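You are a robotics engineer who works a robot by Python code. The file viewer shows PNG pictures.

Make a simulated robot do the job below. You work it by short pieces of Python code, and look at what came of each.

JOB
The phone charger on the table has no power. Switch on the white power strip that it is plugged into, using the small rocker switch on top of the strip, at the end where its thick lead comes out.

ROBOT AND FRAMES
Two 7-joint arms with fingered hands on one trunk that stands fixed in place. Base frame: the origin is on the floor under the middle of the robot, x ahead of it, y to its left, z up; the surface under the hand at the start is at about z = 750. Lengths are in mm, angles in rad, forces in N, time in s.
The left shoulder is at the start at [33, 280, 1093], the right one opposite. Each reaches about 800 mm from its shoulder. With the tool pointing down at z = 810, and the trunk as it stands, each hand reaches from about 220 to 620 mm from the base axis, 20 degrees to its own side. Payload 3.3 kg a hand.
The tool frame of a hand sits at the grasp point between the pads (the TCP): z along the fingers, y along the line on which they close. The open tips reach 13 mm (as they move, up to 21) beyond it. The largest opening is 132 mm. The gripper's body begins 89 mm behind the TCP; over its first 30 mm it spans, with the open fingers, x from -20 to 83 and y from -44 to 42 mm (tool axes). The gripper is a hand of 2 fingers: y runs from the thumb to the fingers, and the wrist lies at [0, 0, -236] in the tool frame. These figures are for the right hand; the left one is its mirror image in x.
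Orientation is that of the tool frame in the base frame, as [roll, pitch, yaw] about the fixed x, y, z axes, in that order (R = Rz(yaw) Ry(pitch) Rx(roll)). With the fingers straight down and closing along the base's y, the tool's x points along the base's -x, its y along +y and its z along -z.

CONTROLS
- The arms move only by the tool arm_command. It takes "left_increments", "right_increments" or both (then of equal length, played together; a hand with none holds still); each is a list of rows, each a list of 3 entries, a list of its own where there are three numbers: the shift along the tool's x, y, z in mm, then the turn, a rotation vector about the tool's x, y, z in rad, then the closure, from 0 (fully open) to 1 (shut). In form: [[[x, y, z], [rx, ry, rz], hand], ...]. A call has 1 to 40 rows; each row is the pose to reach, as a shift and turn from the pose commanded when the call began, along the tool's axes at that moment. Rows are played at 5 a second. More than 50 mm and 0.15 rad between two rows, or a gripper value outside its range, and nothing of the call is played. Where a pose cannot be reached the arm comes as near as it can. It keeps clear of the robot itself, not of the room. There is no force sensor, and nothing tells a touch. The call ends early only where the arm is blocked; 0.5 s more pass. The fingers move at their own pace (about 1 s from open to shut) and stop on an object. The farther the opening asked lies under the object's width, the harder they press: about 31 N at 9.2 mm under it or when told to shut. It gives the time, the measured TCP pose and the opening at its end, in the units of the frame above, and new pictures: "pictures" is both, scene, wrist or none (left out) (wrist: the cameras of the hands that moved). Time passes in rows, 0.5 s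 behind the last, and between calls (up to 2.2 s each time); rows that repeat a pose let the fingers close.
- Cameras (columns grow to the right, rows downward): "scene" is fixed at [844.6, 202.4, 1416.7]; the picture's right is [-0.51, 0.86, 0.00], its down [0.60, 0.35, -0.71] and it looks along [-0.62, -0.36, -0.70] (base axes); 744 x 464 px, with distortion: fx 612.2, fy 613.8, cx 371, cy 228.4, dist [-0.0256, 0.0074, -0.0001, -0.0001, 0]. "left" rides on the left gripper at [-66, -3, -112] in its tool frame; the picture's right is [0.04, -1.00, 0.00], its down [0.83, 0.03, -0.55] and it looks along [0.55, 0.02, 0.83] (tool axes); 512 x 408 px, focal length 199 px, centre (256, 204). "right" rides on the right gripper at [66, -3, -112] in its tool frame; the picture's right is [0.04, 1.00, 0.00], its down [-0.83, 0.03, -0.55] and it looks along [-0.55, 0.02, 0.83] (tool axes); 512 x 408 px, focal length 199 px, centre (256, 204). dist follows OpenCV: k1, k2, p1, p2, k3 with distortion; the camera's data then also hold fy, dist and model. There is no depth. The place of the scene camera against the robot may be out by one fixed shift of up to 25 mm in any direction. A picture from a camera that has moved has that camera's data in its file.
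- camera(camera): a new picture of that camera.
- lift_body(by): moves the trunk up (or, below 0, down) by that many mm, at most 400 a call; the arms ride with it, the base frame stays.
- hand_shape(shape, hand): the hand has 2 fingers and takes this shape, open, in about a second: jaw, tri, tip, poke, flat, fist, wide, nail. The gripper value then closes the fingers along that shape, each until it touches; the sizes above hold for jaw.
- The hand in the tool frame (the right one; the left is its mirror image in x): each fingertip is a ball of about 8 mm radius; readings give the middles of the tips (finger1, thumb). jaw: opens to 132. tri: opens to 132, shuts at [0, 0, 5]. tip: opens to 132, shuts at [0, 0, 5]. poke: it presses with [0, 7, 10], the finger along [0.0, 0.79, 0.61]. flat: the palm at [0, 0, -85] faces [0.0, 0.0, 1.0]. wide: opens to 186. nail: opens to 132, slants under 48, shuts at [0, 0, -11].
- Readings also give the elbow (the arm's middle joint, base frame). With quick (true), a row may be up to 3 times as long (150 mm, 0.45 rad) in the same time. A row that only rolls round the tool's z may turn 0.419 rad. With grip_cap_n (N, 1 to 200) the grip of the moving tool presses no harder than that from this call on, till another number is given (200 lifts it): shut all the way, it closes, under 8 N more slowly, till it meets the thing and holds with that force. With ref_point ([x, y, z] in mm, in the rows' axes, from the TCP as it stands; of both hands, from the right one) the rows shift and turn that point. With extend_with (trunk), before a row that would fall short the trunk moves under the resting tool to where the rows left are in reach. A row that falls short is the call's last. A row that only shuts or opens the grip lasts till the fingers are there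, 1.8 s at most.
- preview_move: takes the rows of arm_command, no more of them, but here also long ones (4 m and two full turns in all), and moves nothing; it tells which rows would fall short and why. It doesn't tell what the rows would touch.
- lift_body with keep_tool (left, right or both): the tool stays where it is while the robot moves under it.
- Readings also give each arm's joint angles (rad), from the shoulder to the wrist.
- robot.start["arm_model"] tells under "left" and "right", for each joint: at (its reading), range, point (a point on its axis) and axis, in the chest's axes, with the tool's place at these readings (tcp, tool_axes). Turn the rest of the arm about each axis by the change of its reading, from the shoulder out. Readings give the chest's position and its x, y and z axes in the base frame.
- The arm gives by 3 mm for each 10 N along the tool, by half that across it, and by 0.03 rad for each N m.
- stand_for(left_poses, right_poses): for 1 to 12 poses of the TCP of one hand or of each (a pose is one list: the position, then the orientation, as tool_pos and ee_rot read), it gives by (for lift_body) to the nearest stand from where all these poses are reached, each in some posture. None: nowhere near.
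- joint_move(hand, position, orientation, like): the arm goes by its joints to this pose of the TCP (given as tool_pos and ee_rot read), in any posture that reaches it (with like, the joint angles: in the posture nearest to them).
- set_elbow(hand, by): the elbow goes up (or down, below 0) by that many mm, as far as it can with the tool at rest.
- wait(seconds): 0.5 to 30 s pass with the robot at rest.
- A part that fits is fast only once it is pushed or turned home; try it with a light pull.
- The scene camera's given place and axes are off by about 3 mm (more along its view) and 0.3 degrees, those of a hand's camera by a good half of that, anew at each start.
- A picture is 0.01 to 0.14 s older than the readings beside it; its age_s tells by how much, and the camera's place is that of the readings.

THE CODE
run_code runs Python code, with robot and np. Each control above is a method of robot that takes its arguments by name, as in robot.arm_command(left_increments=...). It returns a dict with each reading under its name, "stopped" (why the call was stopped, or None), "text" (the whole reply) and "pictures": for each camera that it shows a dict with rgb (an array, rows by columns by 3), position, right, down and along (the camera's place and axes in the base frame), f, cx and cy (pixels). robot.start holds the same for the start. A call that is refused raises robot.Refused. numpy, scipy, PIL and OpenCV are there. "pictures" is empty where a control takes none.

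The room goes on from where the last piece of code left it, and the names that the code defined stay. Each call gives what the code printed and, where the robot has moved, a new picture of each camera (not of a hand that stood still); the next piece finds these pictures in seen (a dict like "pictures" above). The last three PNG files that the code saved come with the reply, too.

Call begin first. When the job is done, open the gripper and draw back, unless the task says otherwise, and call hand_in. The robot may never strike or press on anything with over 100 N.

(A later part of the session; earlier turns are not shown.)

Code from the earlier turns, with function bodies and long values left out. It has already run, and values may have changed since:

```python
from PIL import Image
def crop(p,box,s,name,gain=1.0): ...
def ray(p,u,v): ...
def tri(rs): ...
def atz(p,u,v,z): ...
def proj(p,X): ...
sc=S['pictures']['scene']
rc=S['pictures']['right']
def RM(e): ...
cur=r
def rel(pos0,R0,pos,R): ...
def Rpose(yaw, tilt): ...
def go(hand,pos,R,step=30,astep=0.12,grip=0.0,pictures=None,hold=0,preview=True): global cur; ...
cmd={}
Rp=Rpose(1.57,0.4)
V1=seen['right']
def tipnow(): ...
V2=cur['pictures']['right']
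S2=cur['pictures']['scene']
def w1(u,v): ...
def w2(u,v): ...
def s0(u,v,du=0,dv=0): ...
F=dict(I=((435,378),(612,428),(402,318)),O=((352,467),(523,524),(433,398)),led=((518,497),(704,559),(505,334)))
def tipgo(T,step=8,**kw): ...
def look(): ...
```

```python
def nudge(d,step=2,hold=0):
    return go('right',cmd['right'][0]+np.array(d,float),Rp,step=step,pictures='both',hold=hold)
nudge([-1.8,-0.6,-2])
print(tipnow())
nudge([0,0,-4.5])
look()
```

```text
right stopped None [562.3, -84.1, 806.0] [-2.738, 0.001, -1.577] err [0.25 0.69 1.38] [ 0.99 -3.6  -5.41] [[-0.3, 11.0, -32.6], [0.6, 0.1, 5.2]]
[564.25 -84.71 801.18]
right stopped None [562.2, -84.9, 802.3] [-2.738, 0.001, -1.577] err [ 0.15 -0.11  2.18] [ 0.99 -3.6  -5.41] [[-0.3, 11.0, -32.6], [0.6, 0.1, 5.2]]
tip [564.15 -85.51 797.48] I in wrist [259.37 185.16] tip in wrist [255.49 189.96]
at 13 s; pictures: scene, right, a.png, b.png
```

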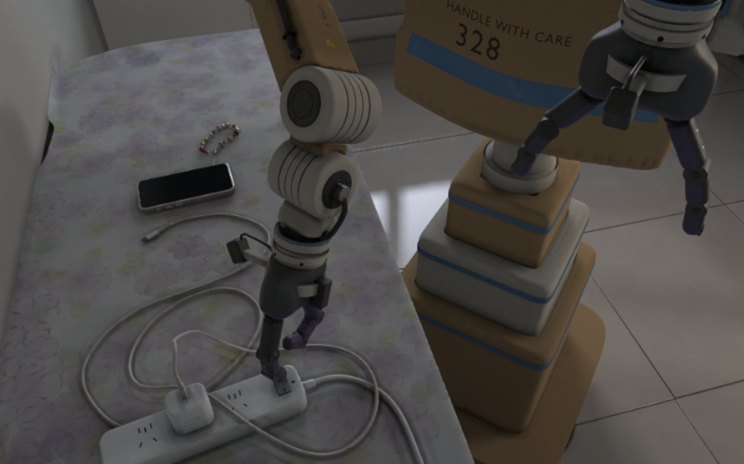

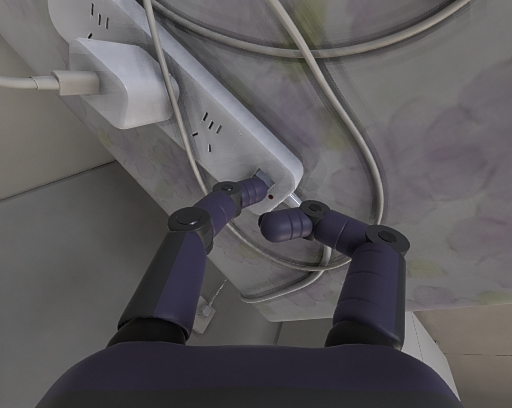

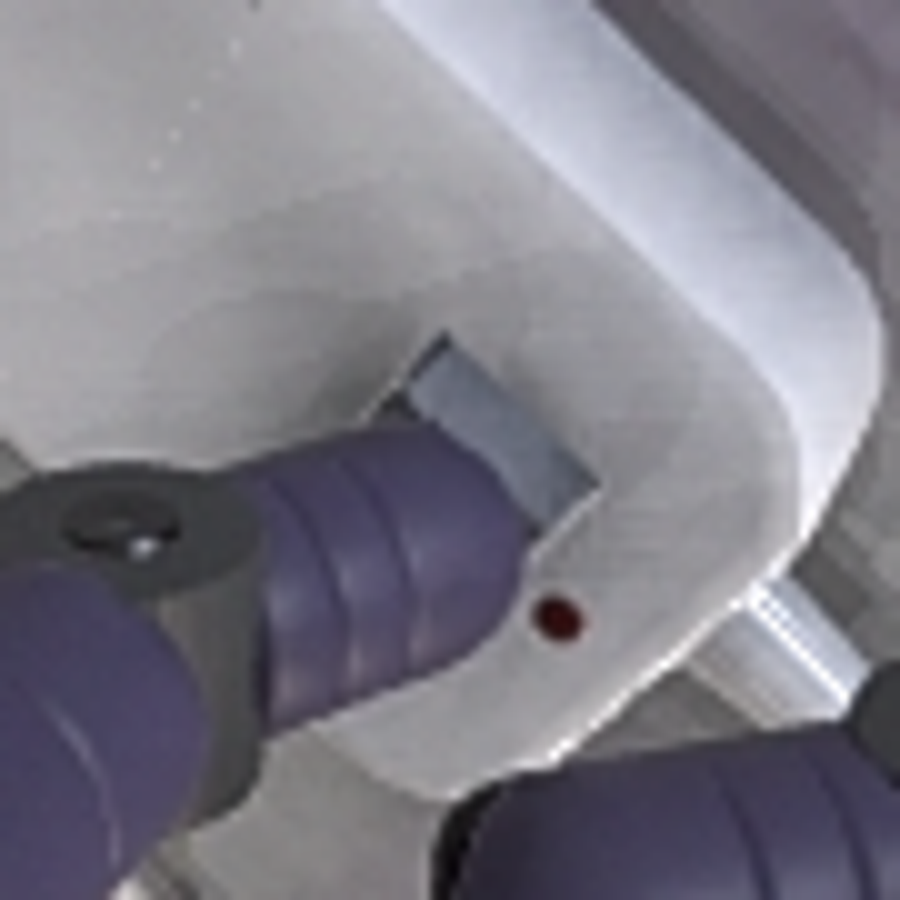

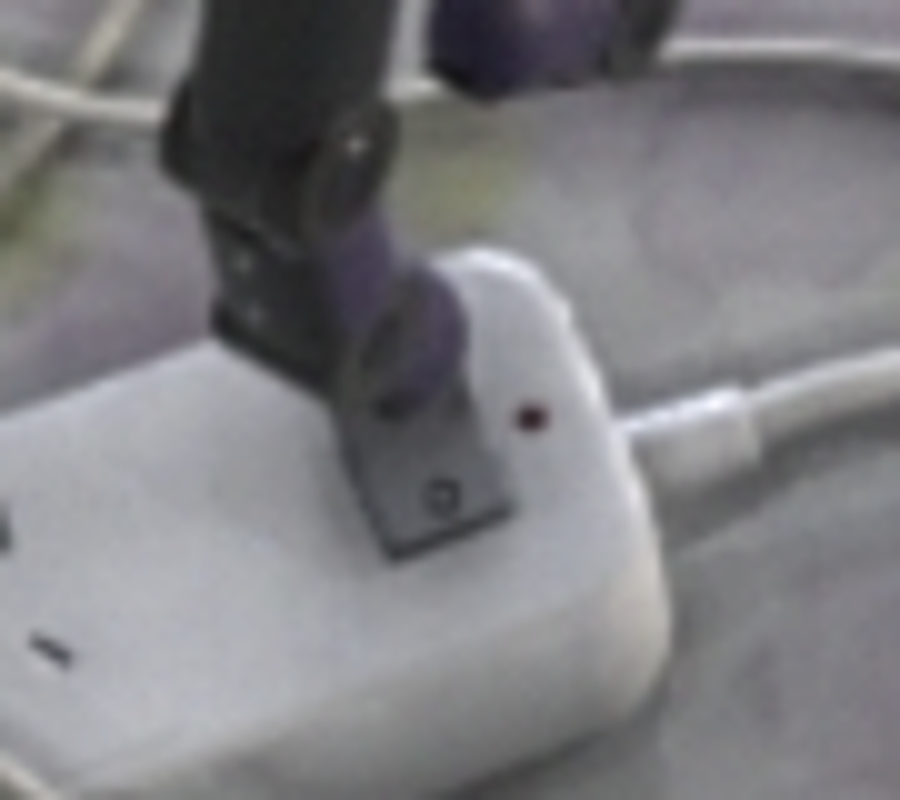

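```python
nudge([0.3,0.3,-3.5],step=1.2,hold=1)
look()
```

```text
right stopped None [562.4, -85.0, 798.7] [-2.738, 0.001, -1.577] err [ 0.05 -0.51  2.08] [ 0.99 -3.6  -5.41] [[-0.3, 11.0, -32.6], [0.6, 0.1, 5.2]]
tip [564.35 -85.61 793.88] I in wrist [257.61 186.58] tip in wrist [255.47 188.93]
at 14 s; pictures: scene, a.png, b.png
```

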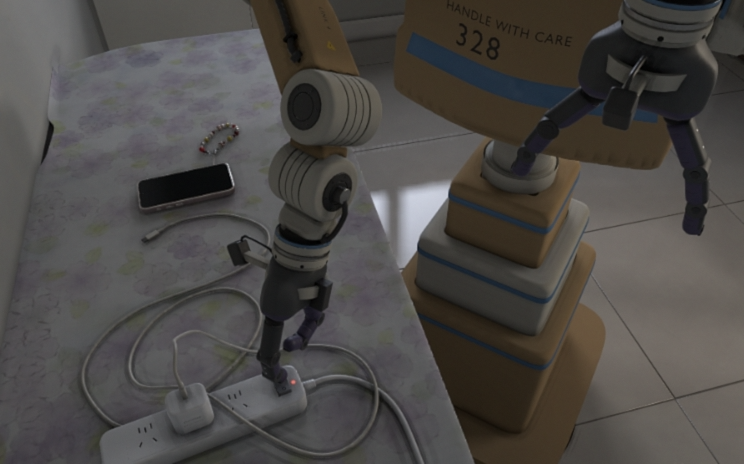

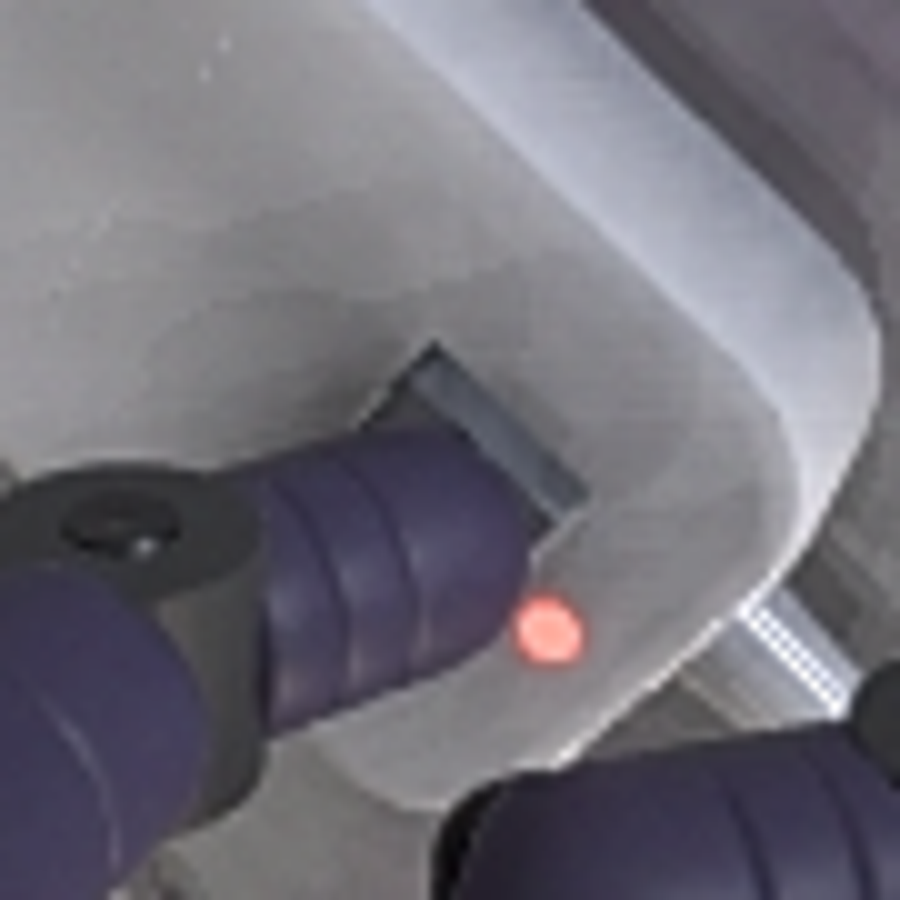

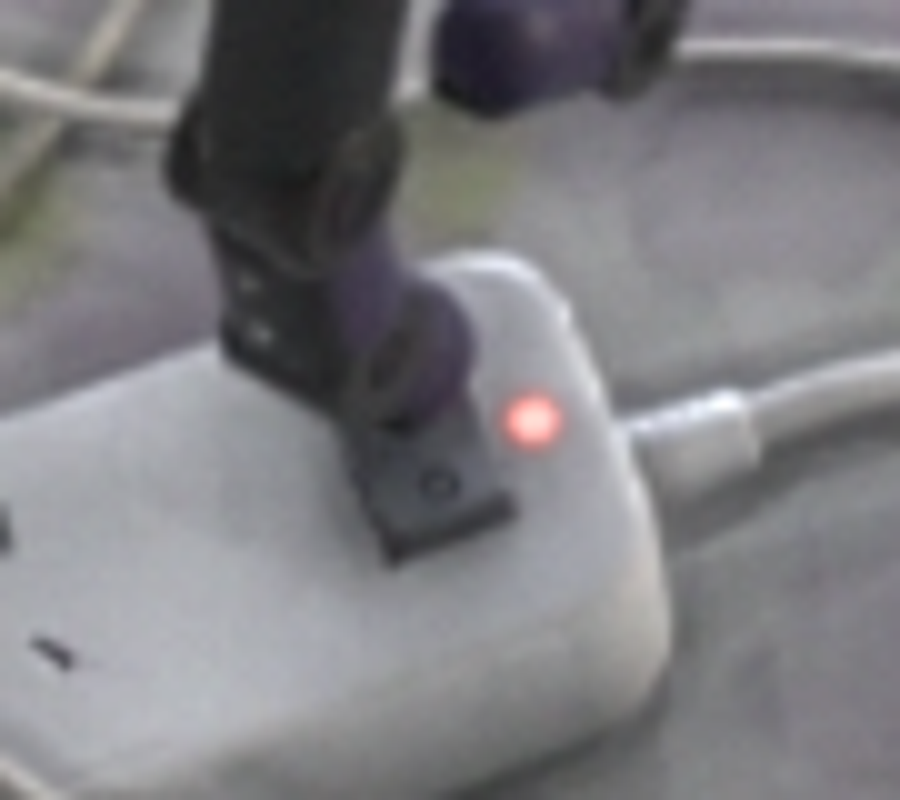

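```python
nudge([0,0,15],step=5)
nudge([0,0,30],step=15)
V=cur['pictures']['right'];Sx=cur['pictures']['scene']
crop(V,(220,120,310,210),10,'a.png',1.3)
crop(Sx,(240,340,330,420),10,'b.png',1.7)
```

```text
right stopped None [561.3, -85.0, 813.4] [-2.738, 0.001, -1.577] err [-1.05 -0.51  1.78] [ 0.99 -3.6  -5.41] [[-0.3, 11.0, -32.6], [0.6, 0.1, 5.2]]
right stopped None [562.8, -85.0, 844.7] [-2.738, 0.002, -1.574] err [ 0.45 -0.51  3.08] [ 1.99 -3.6  -2.41] [[-0.3, 11.0, -32.6], [0.6, 0.1, 5.2]]
at 16 s; pictures: scene, right, a.png, b.png
```

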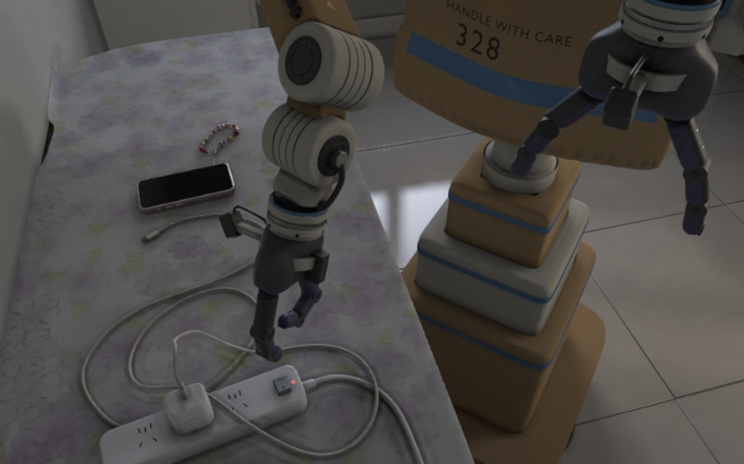

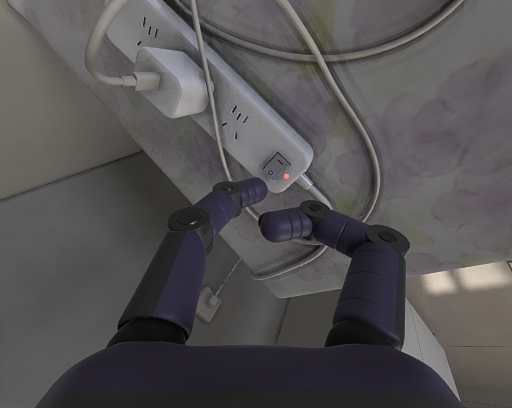

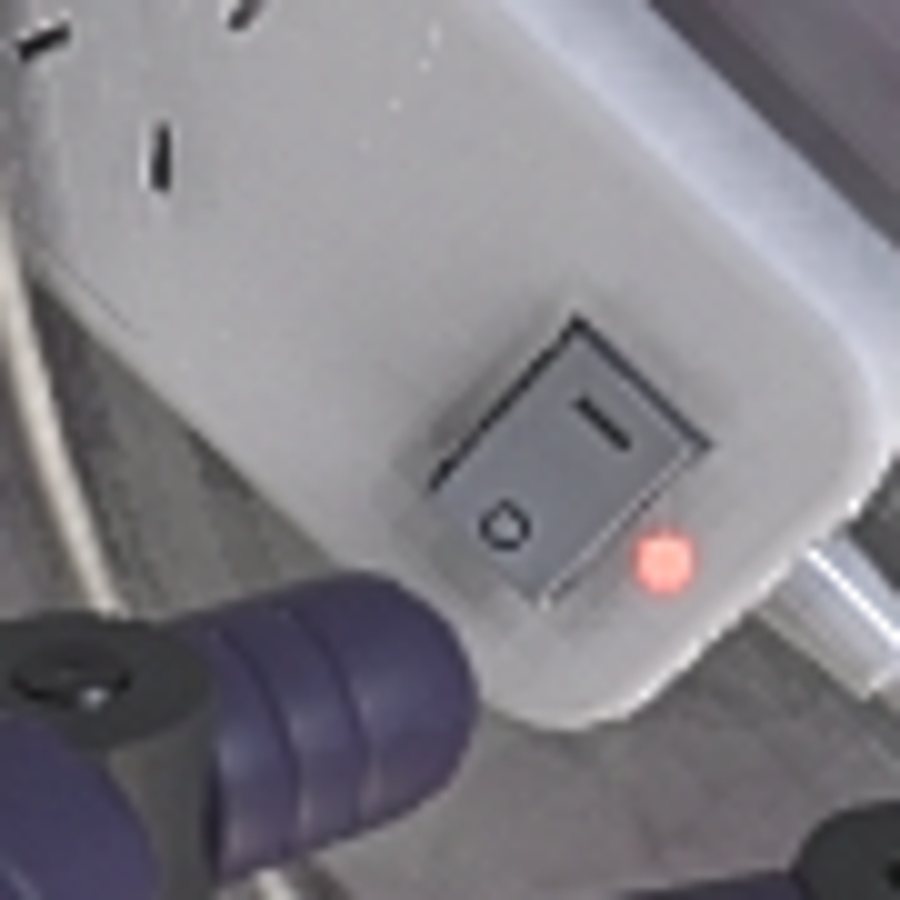

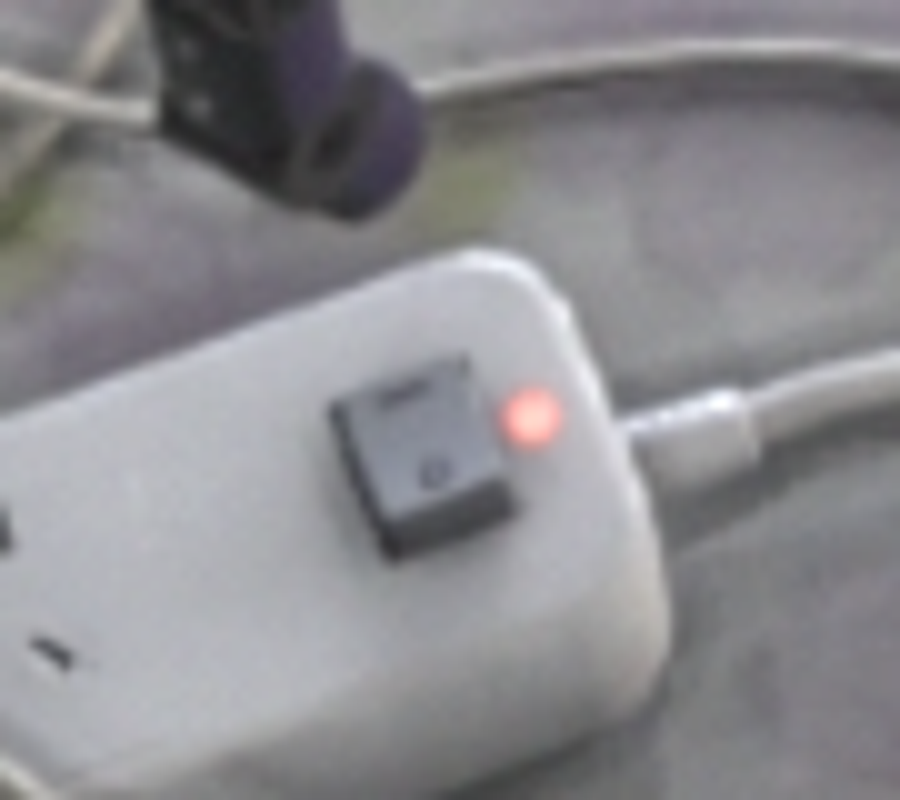

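```python
go('right',[545,-100,925],Rp)
go('right',[470,-200,1000],Rpose(1.0,0.3))
cur=robot.hand_shape(shape='jaw',hand='right')
cur=robot.wait(seconds=3)
print(cur['right_tool_pos'],cur['right_grip_width'],cur['left_grip_width'])
E=robot.camera(camera='scene')['pictures']['scene']
a=sc['rgb'][100:464,40:460];b=E['rgb'][100:464,40:460]
Image.fromarray(np.clip(np.hstack([a,b])*1.6,0,255).astype(np.uint8)).resize((1680,728),Image.BICUBIC).save('a.png')
```

```text
right stopped None [546.0, -99.9, 927.0] [-2.738, 0.004, -1.574] err [1.  0.1 2. ] [ 3.99 -3.6  -2.41] [[-0.3, 11.0, -32.6], [0.6, 0.1, 5.2]]
right stopped None [469.5, -200.4, 1001.6] [-2.839, -0.001, -2.142] err [-0.5 -0.4  1.6] [-2.24 -1.64 -0.41] [[-0.3, 11.0, -32.6], [0.6, 0.1, 5.2]]
[469.8, -200.9, 1001.4] 131.5 131.8
at 22 s; pictures: scene, right, a.png
```

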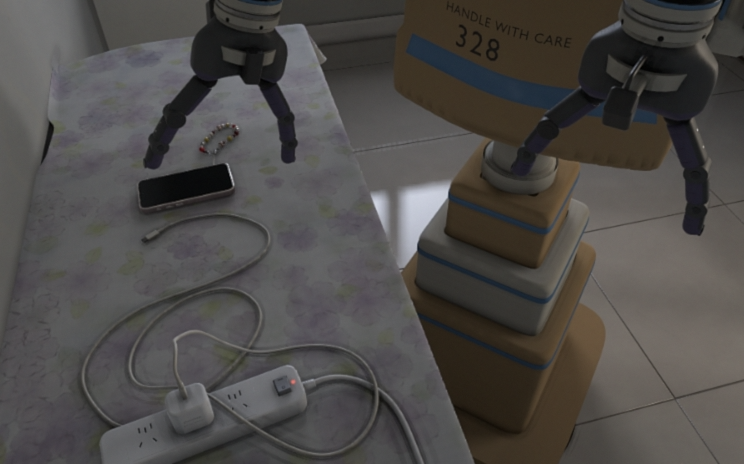

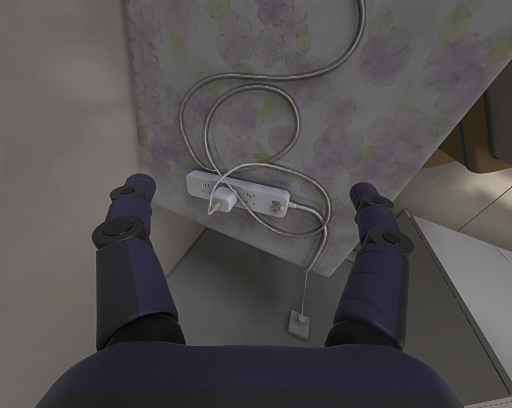

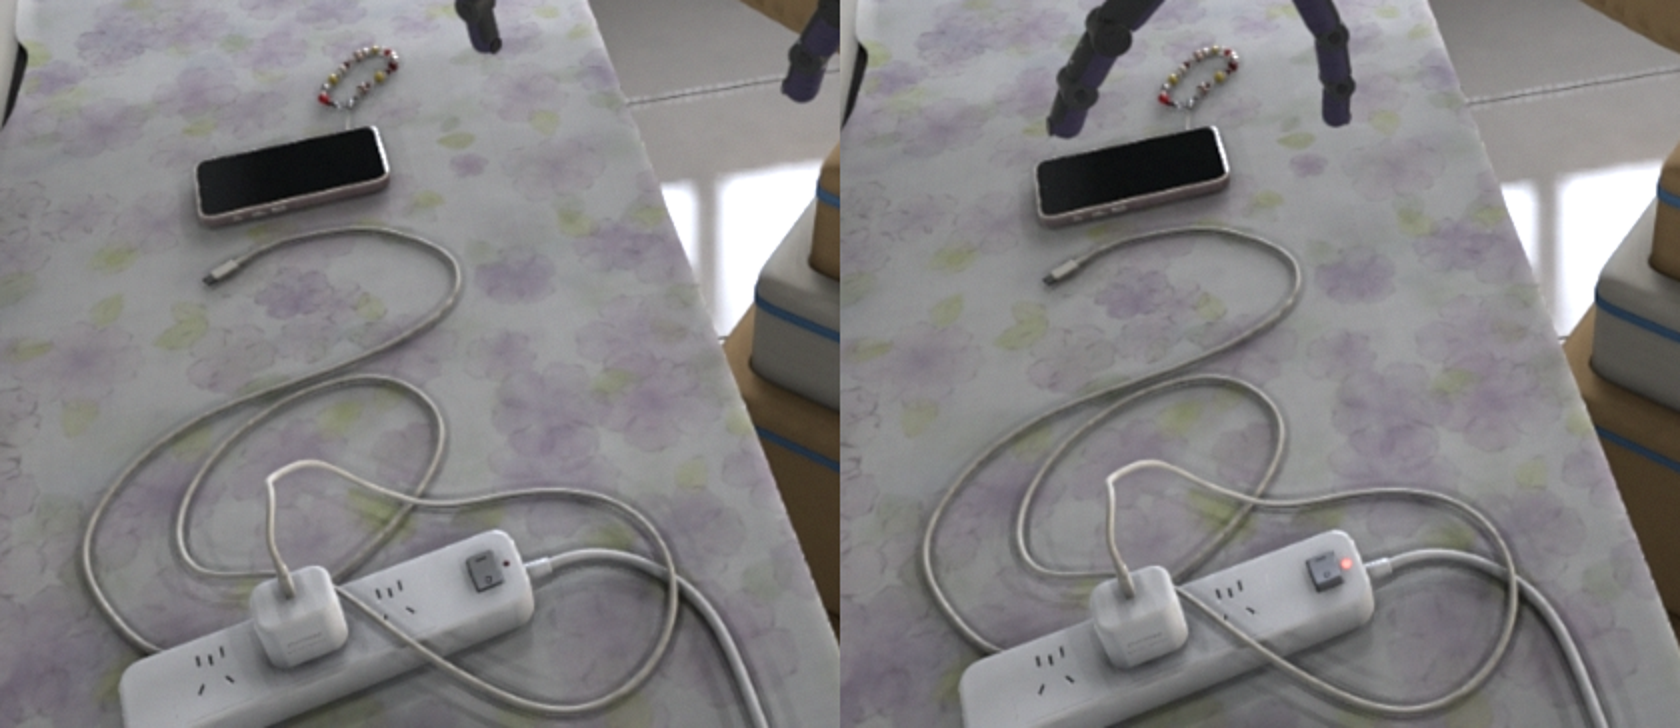

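Request:
hand_in()

```text
Handed in.
```

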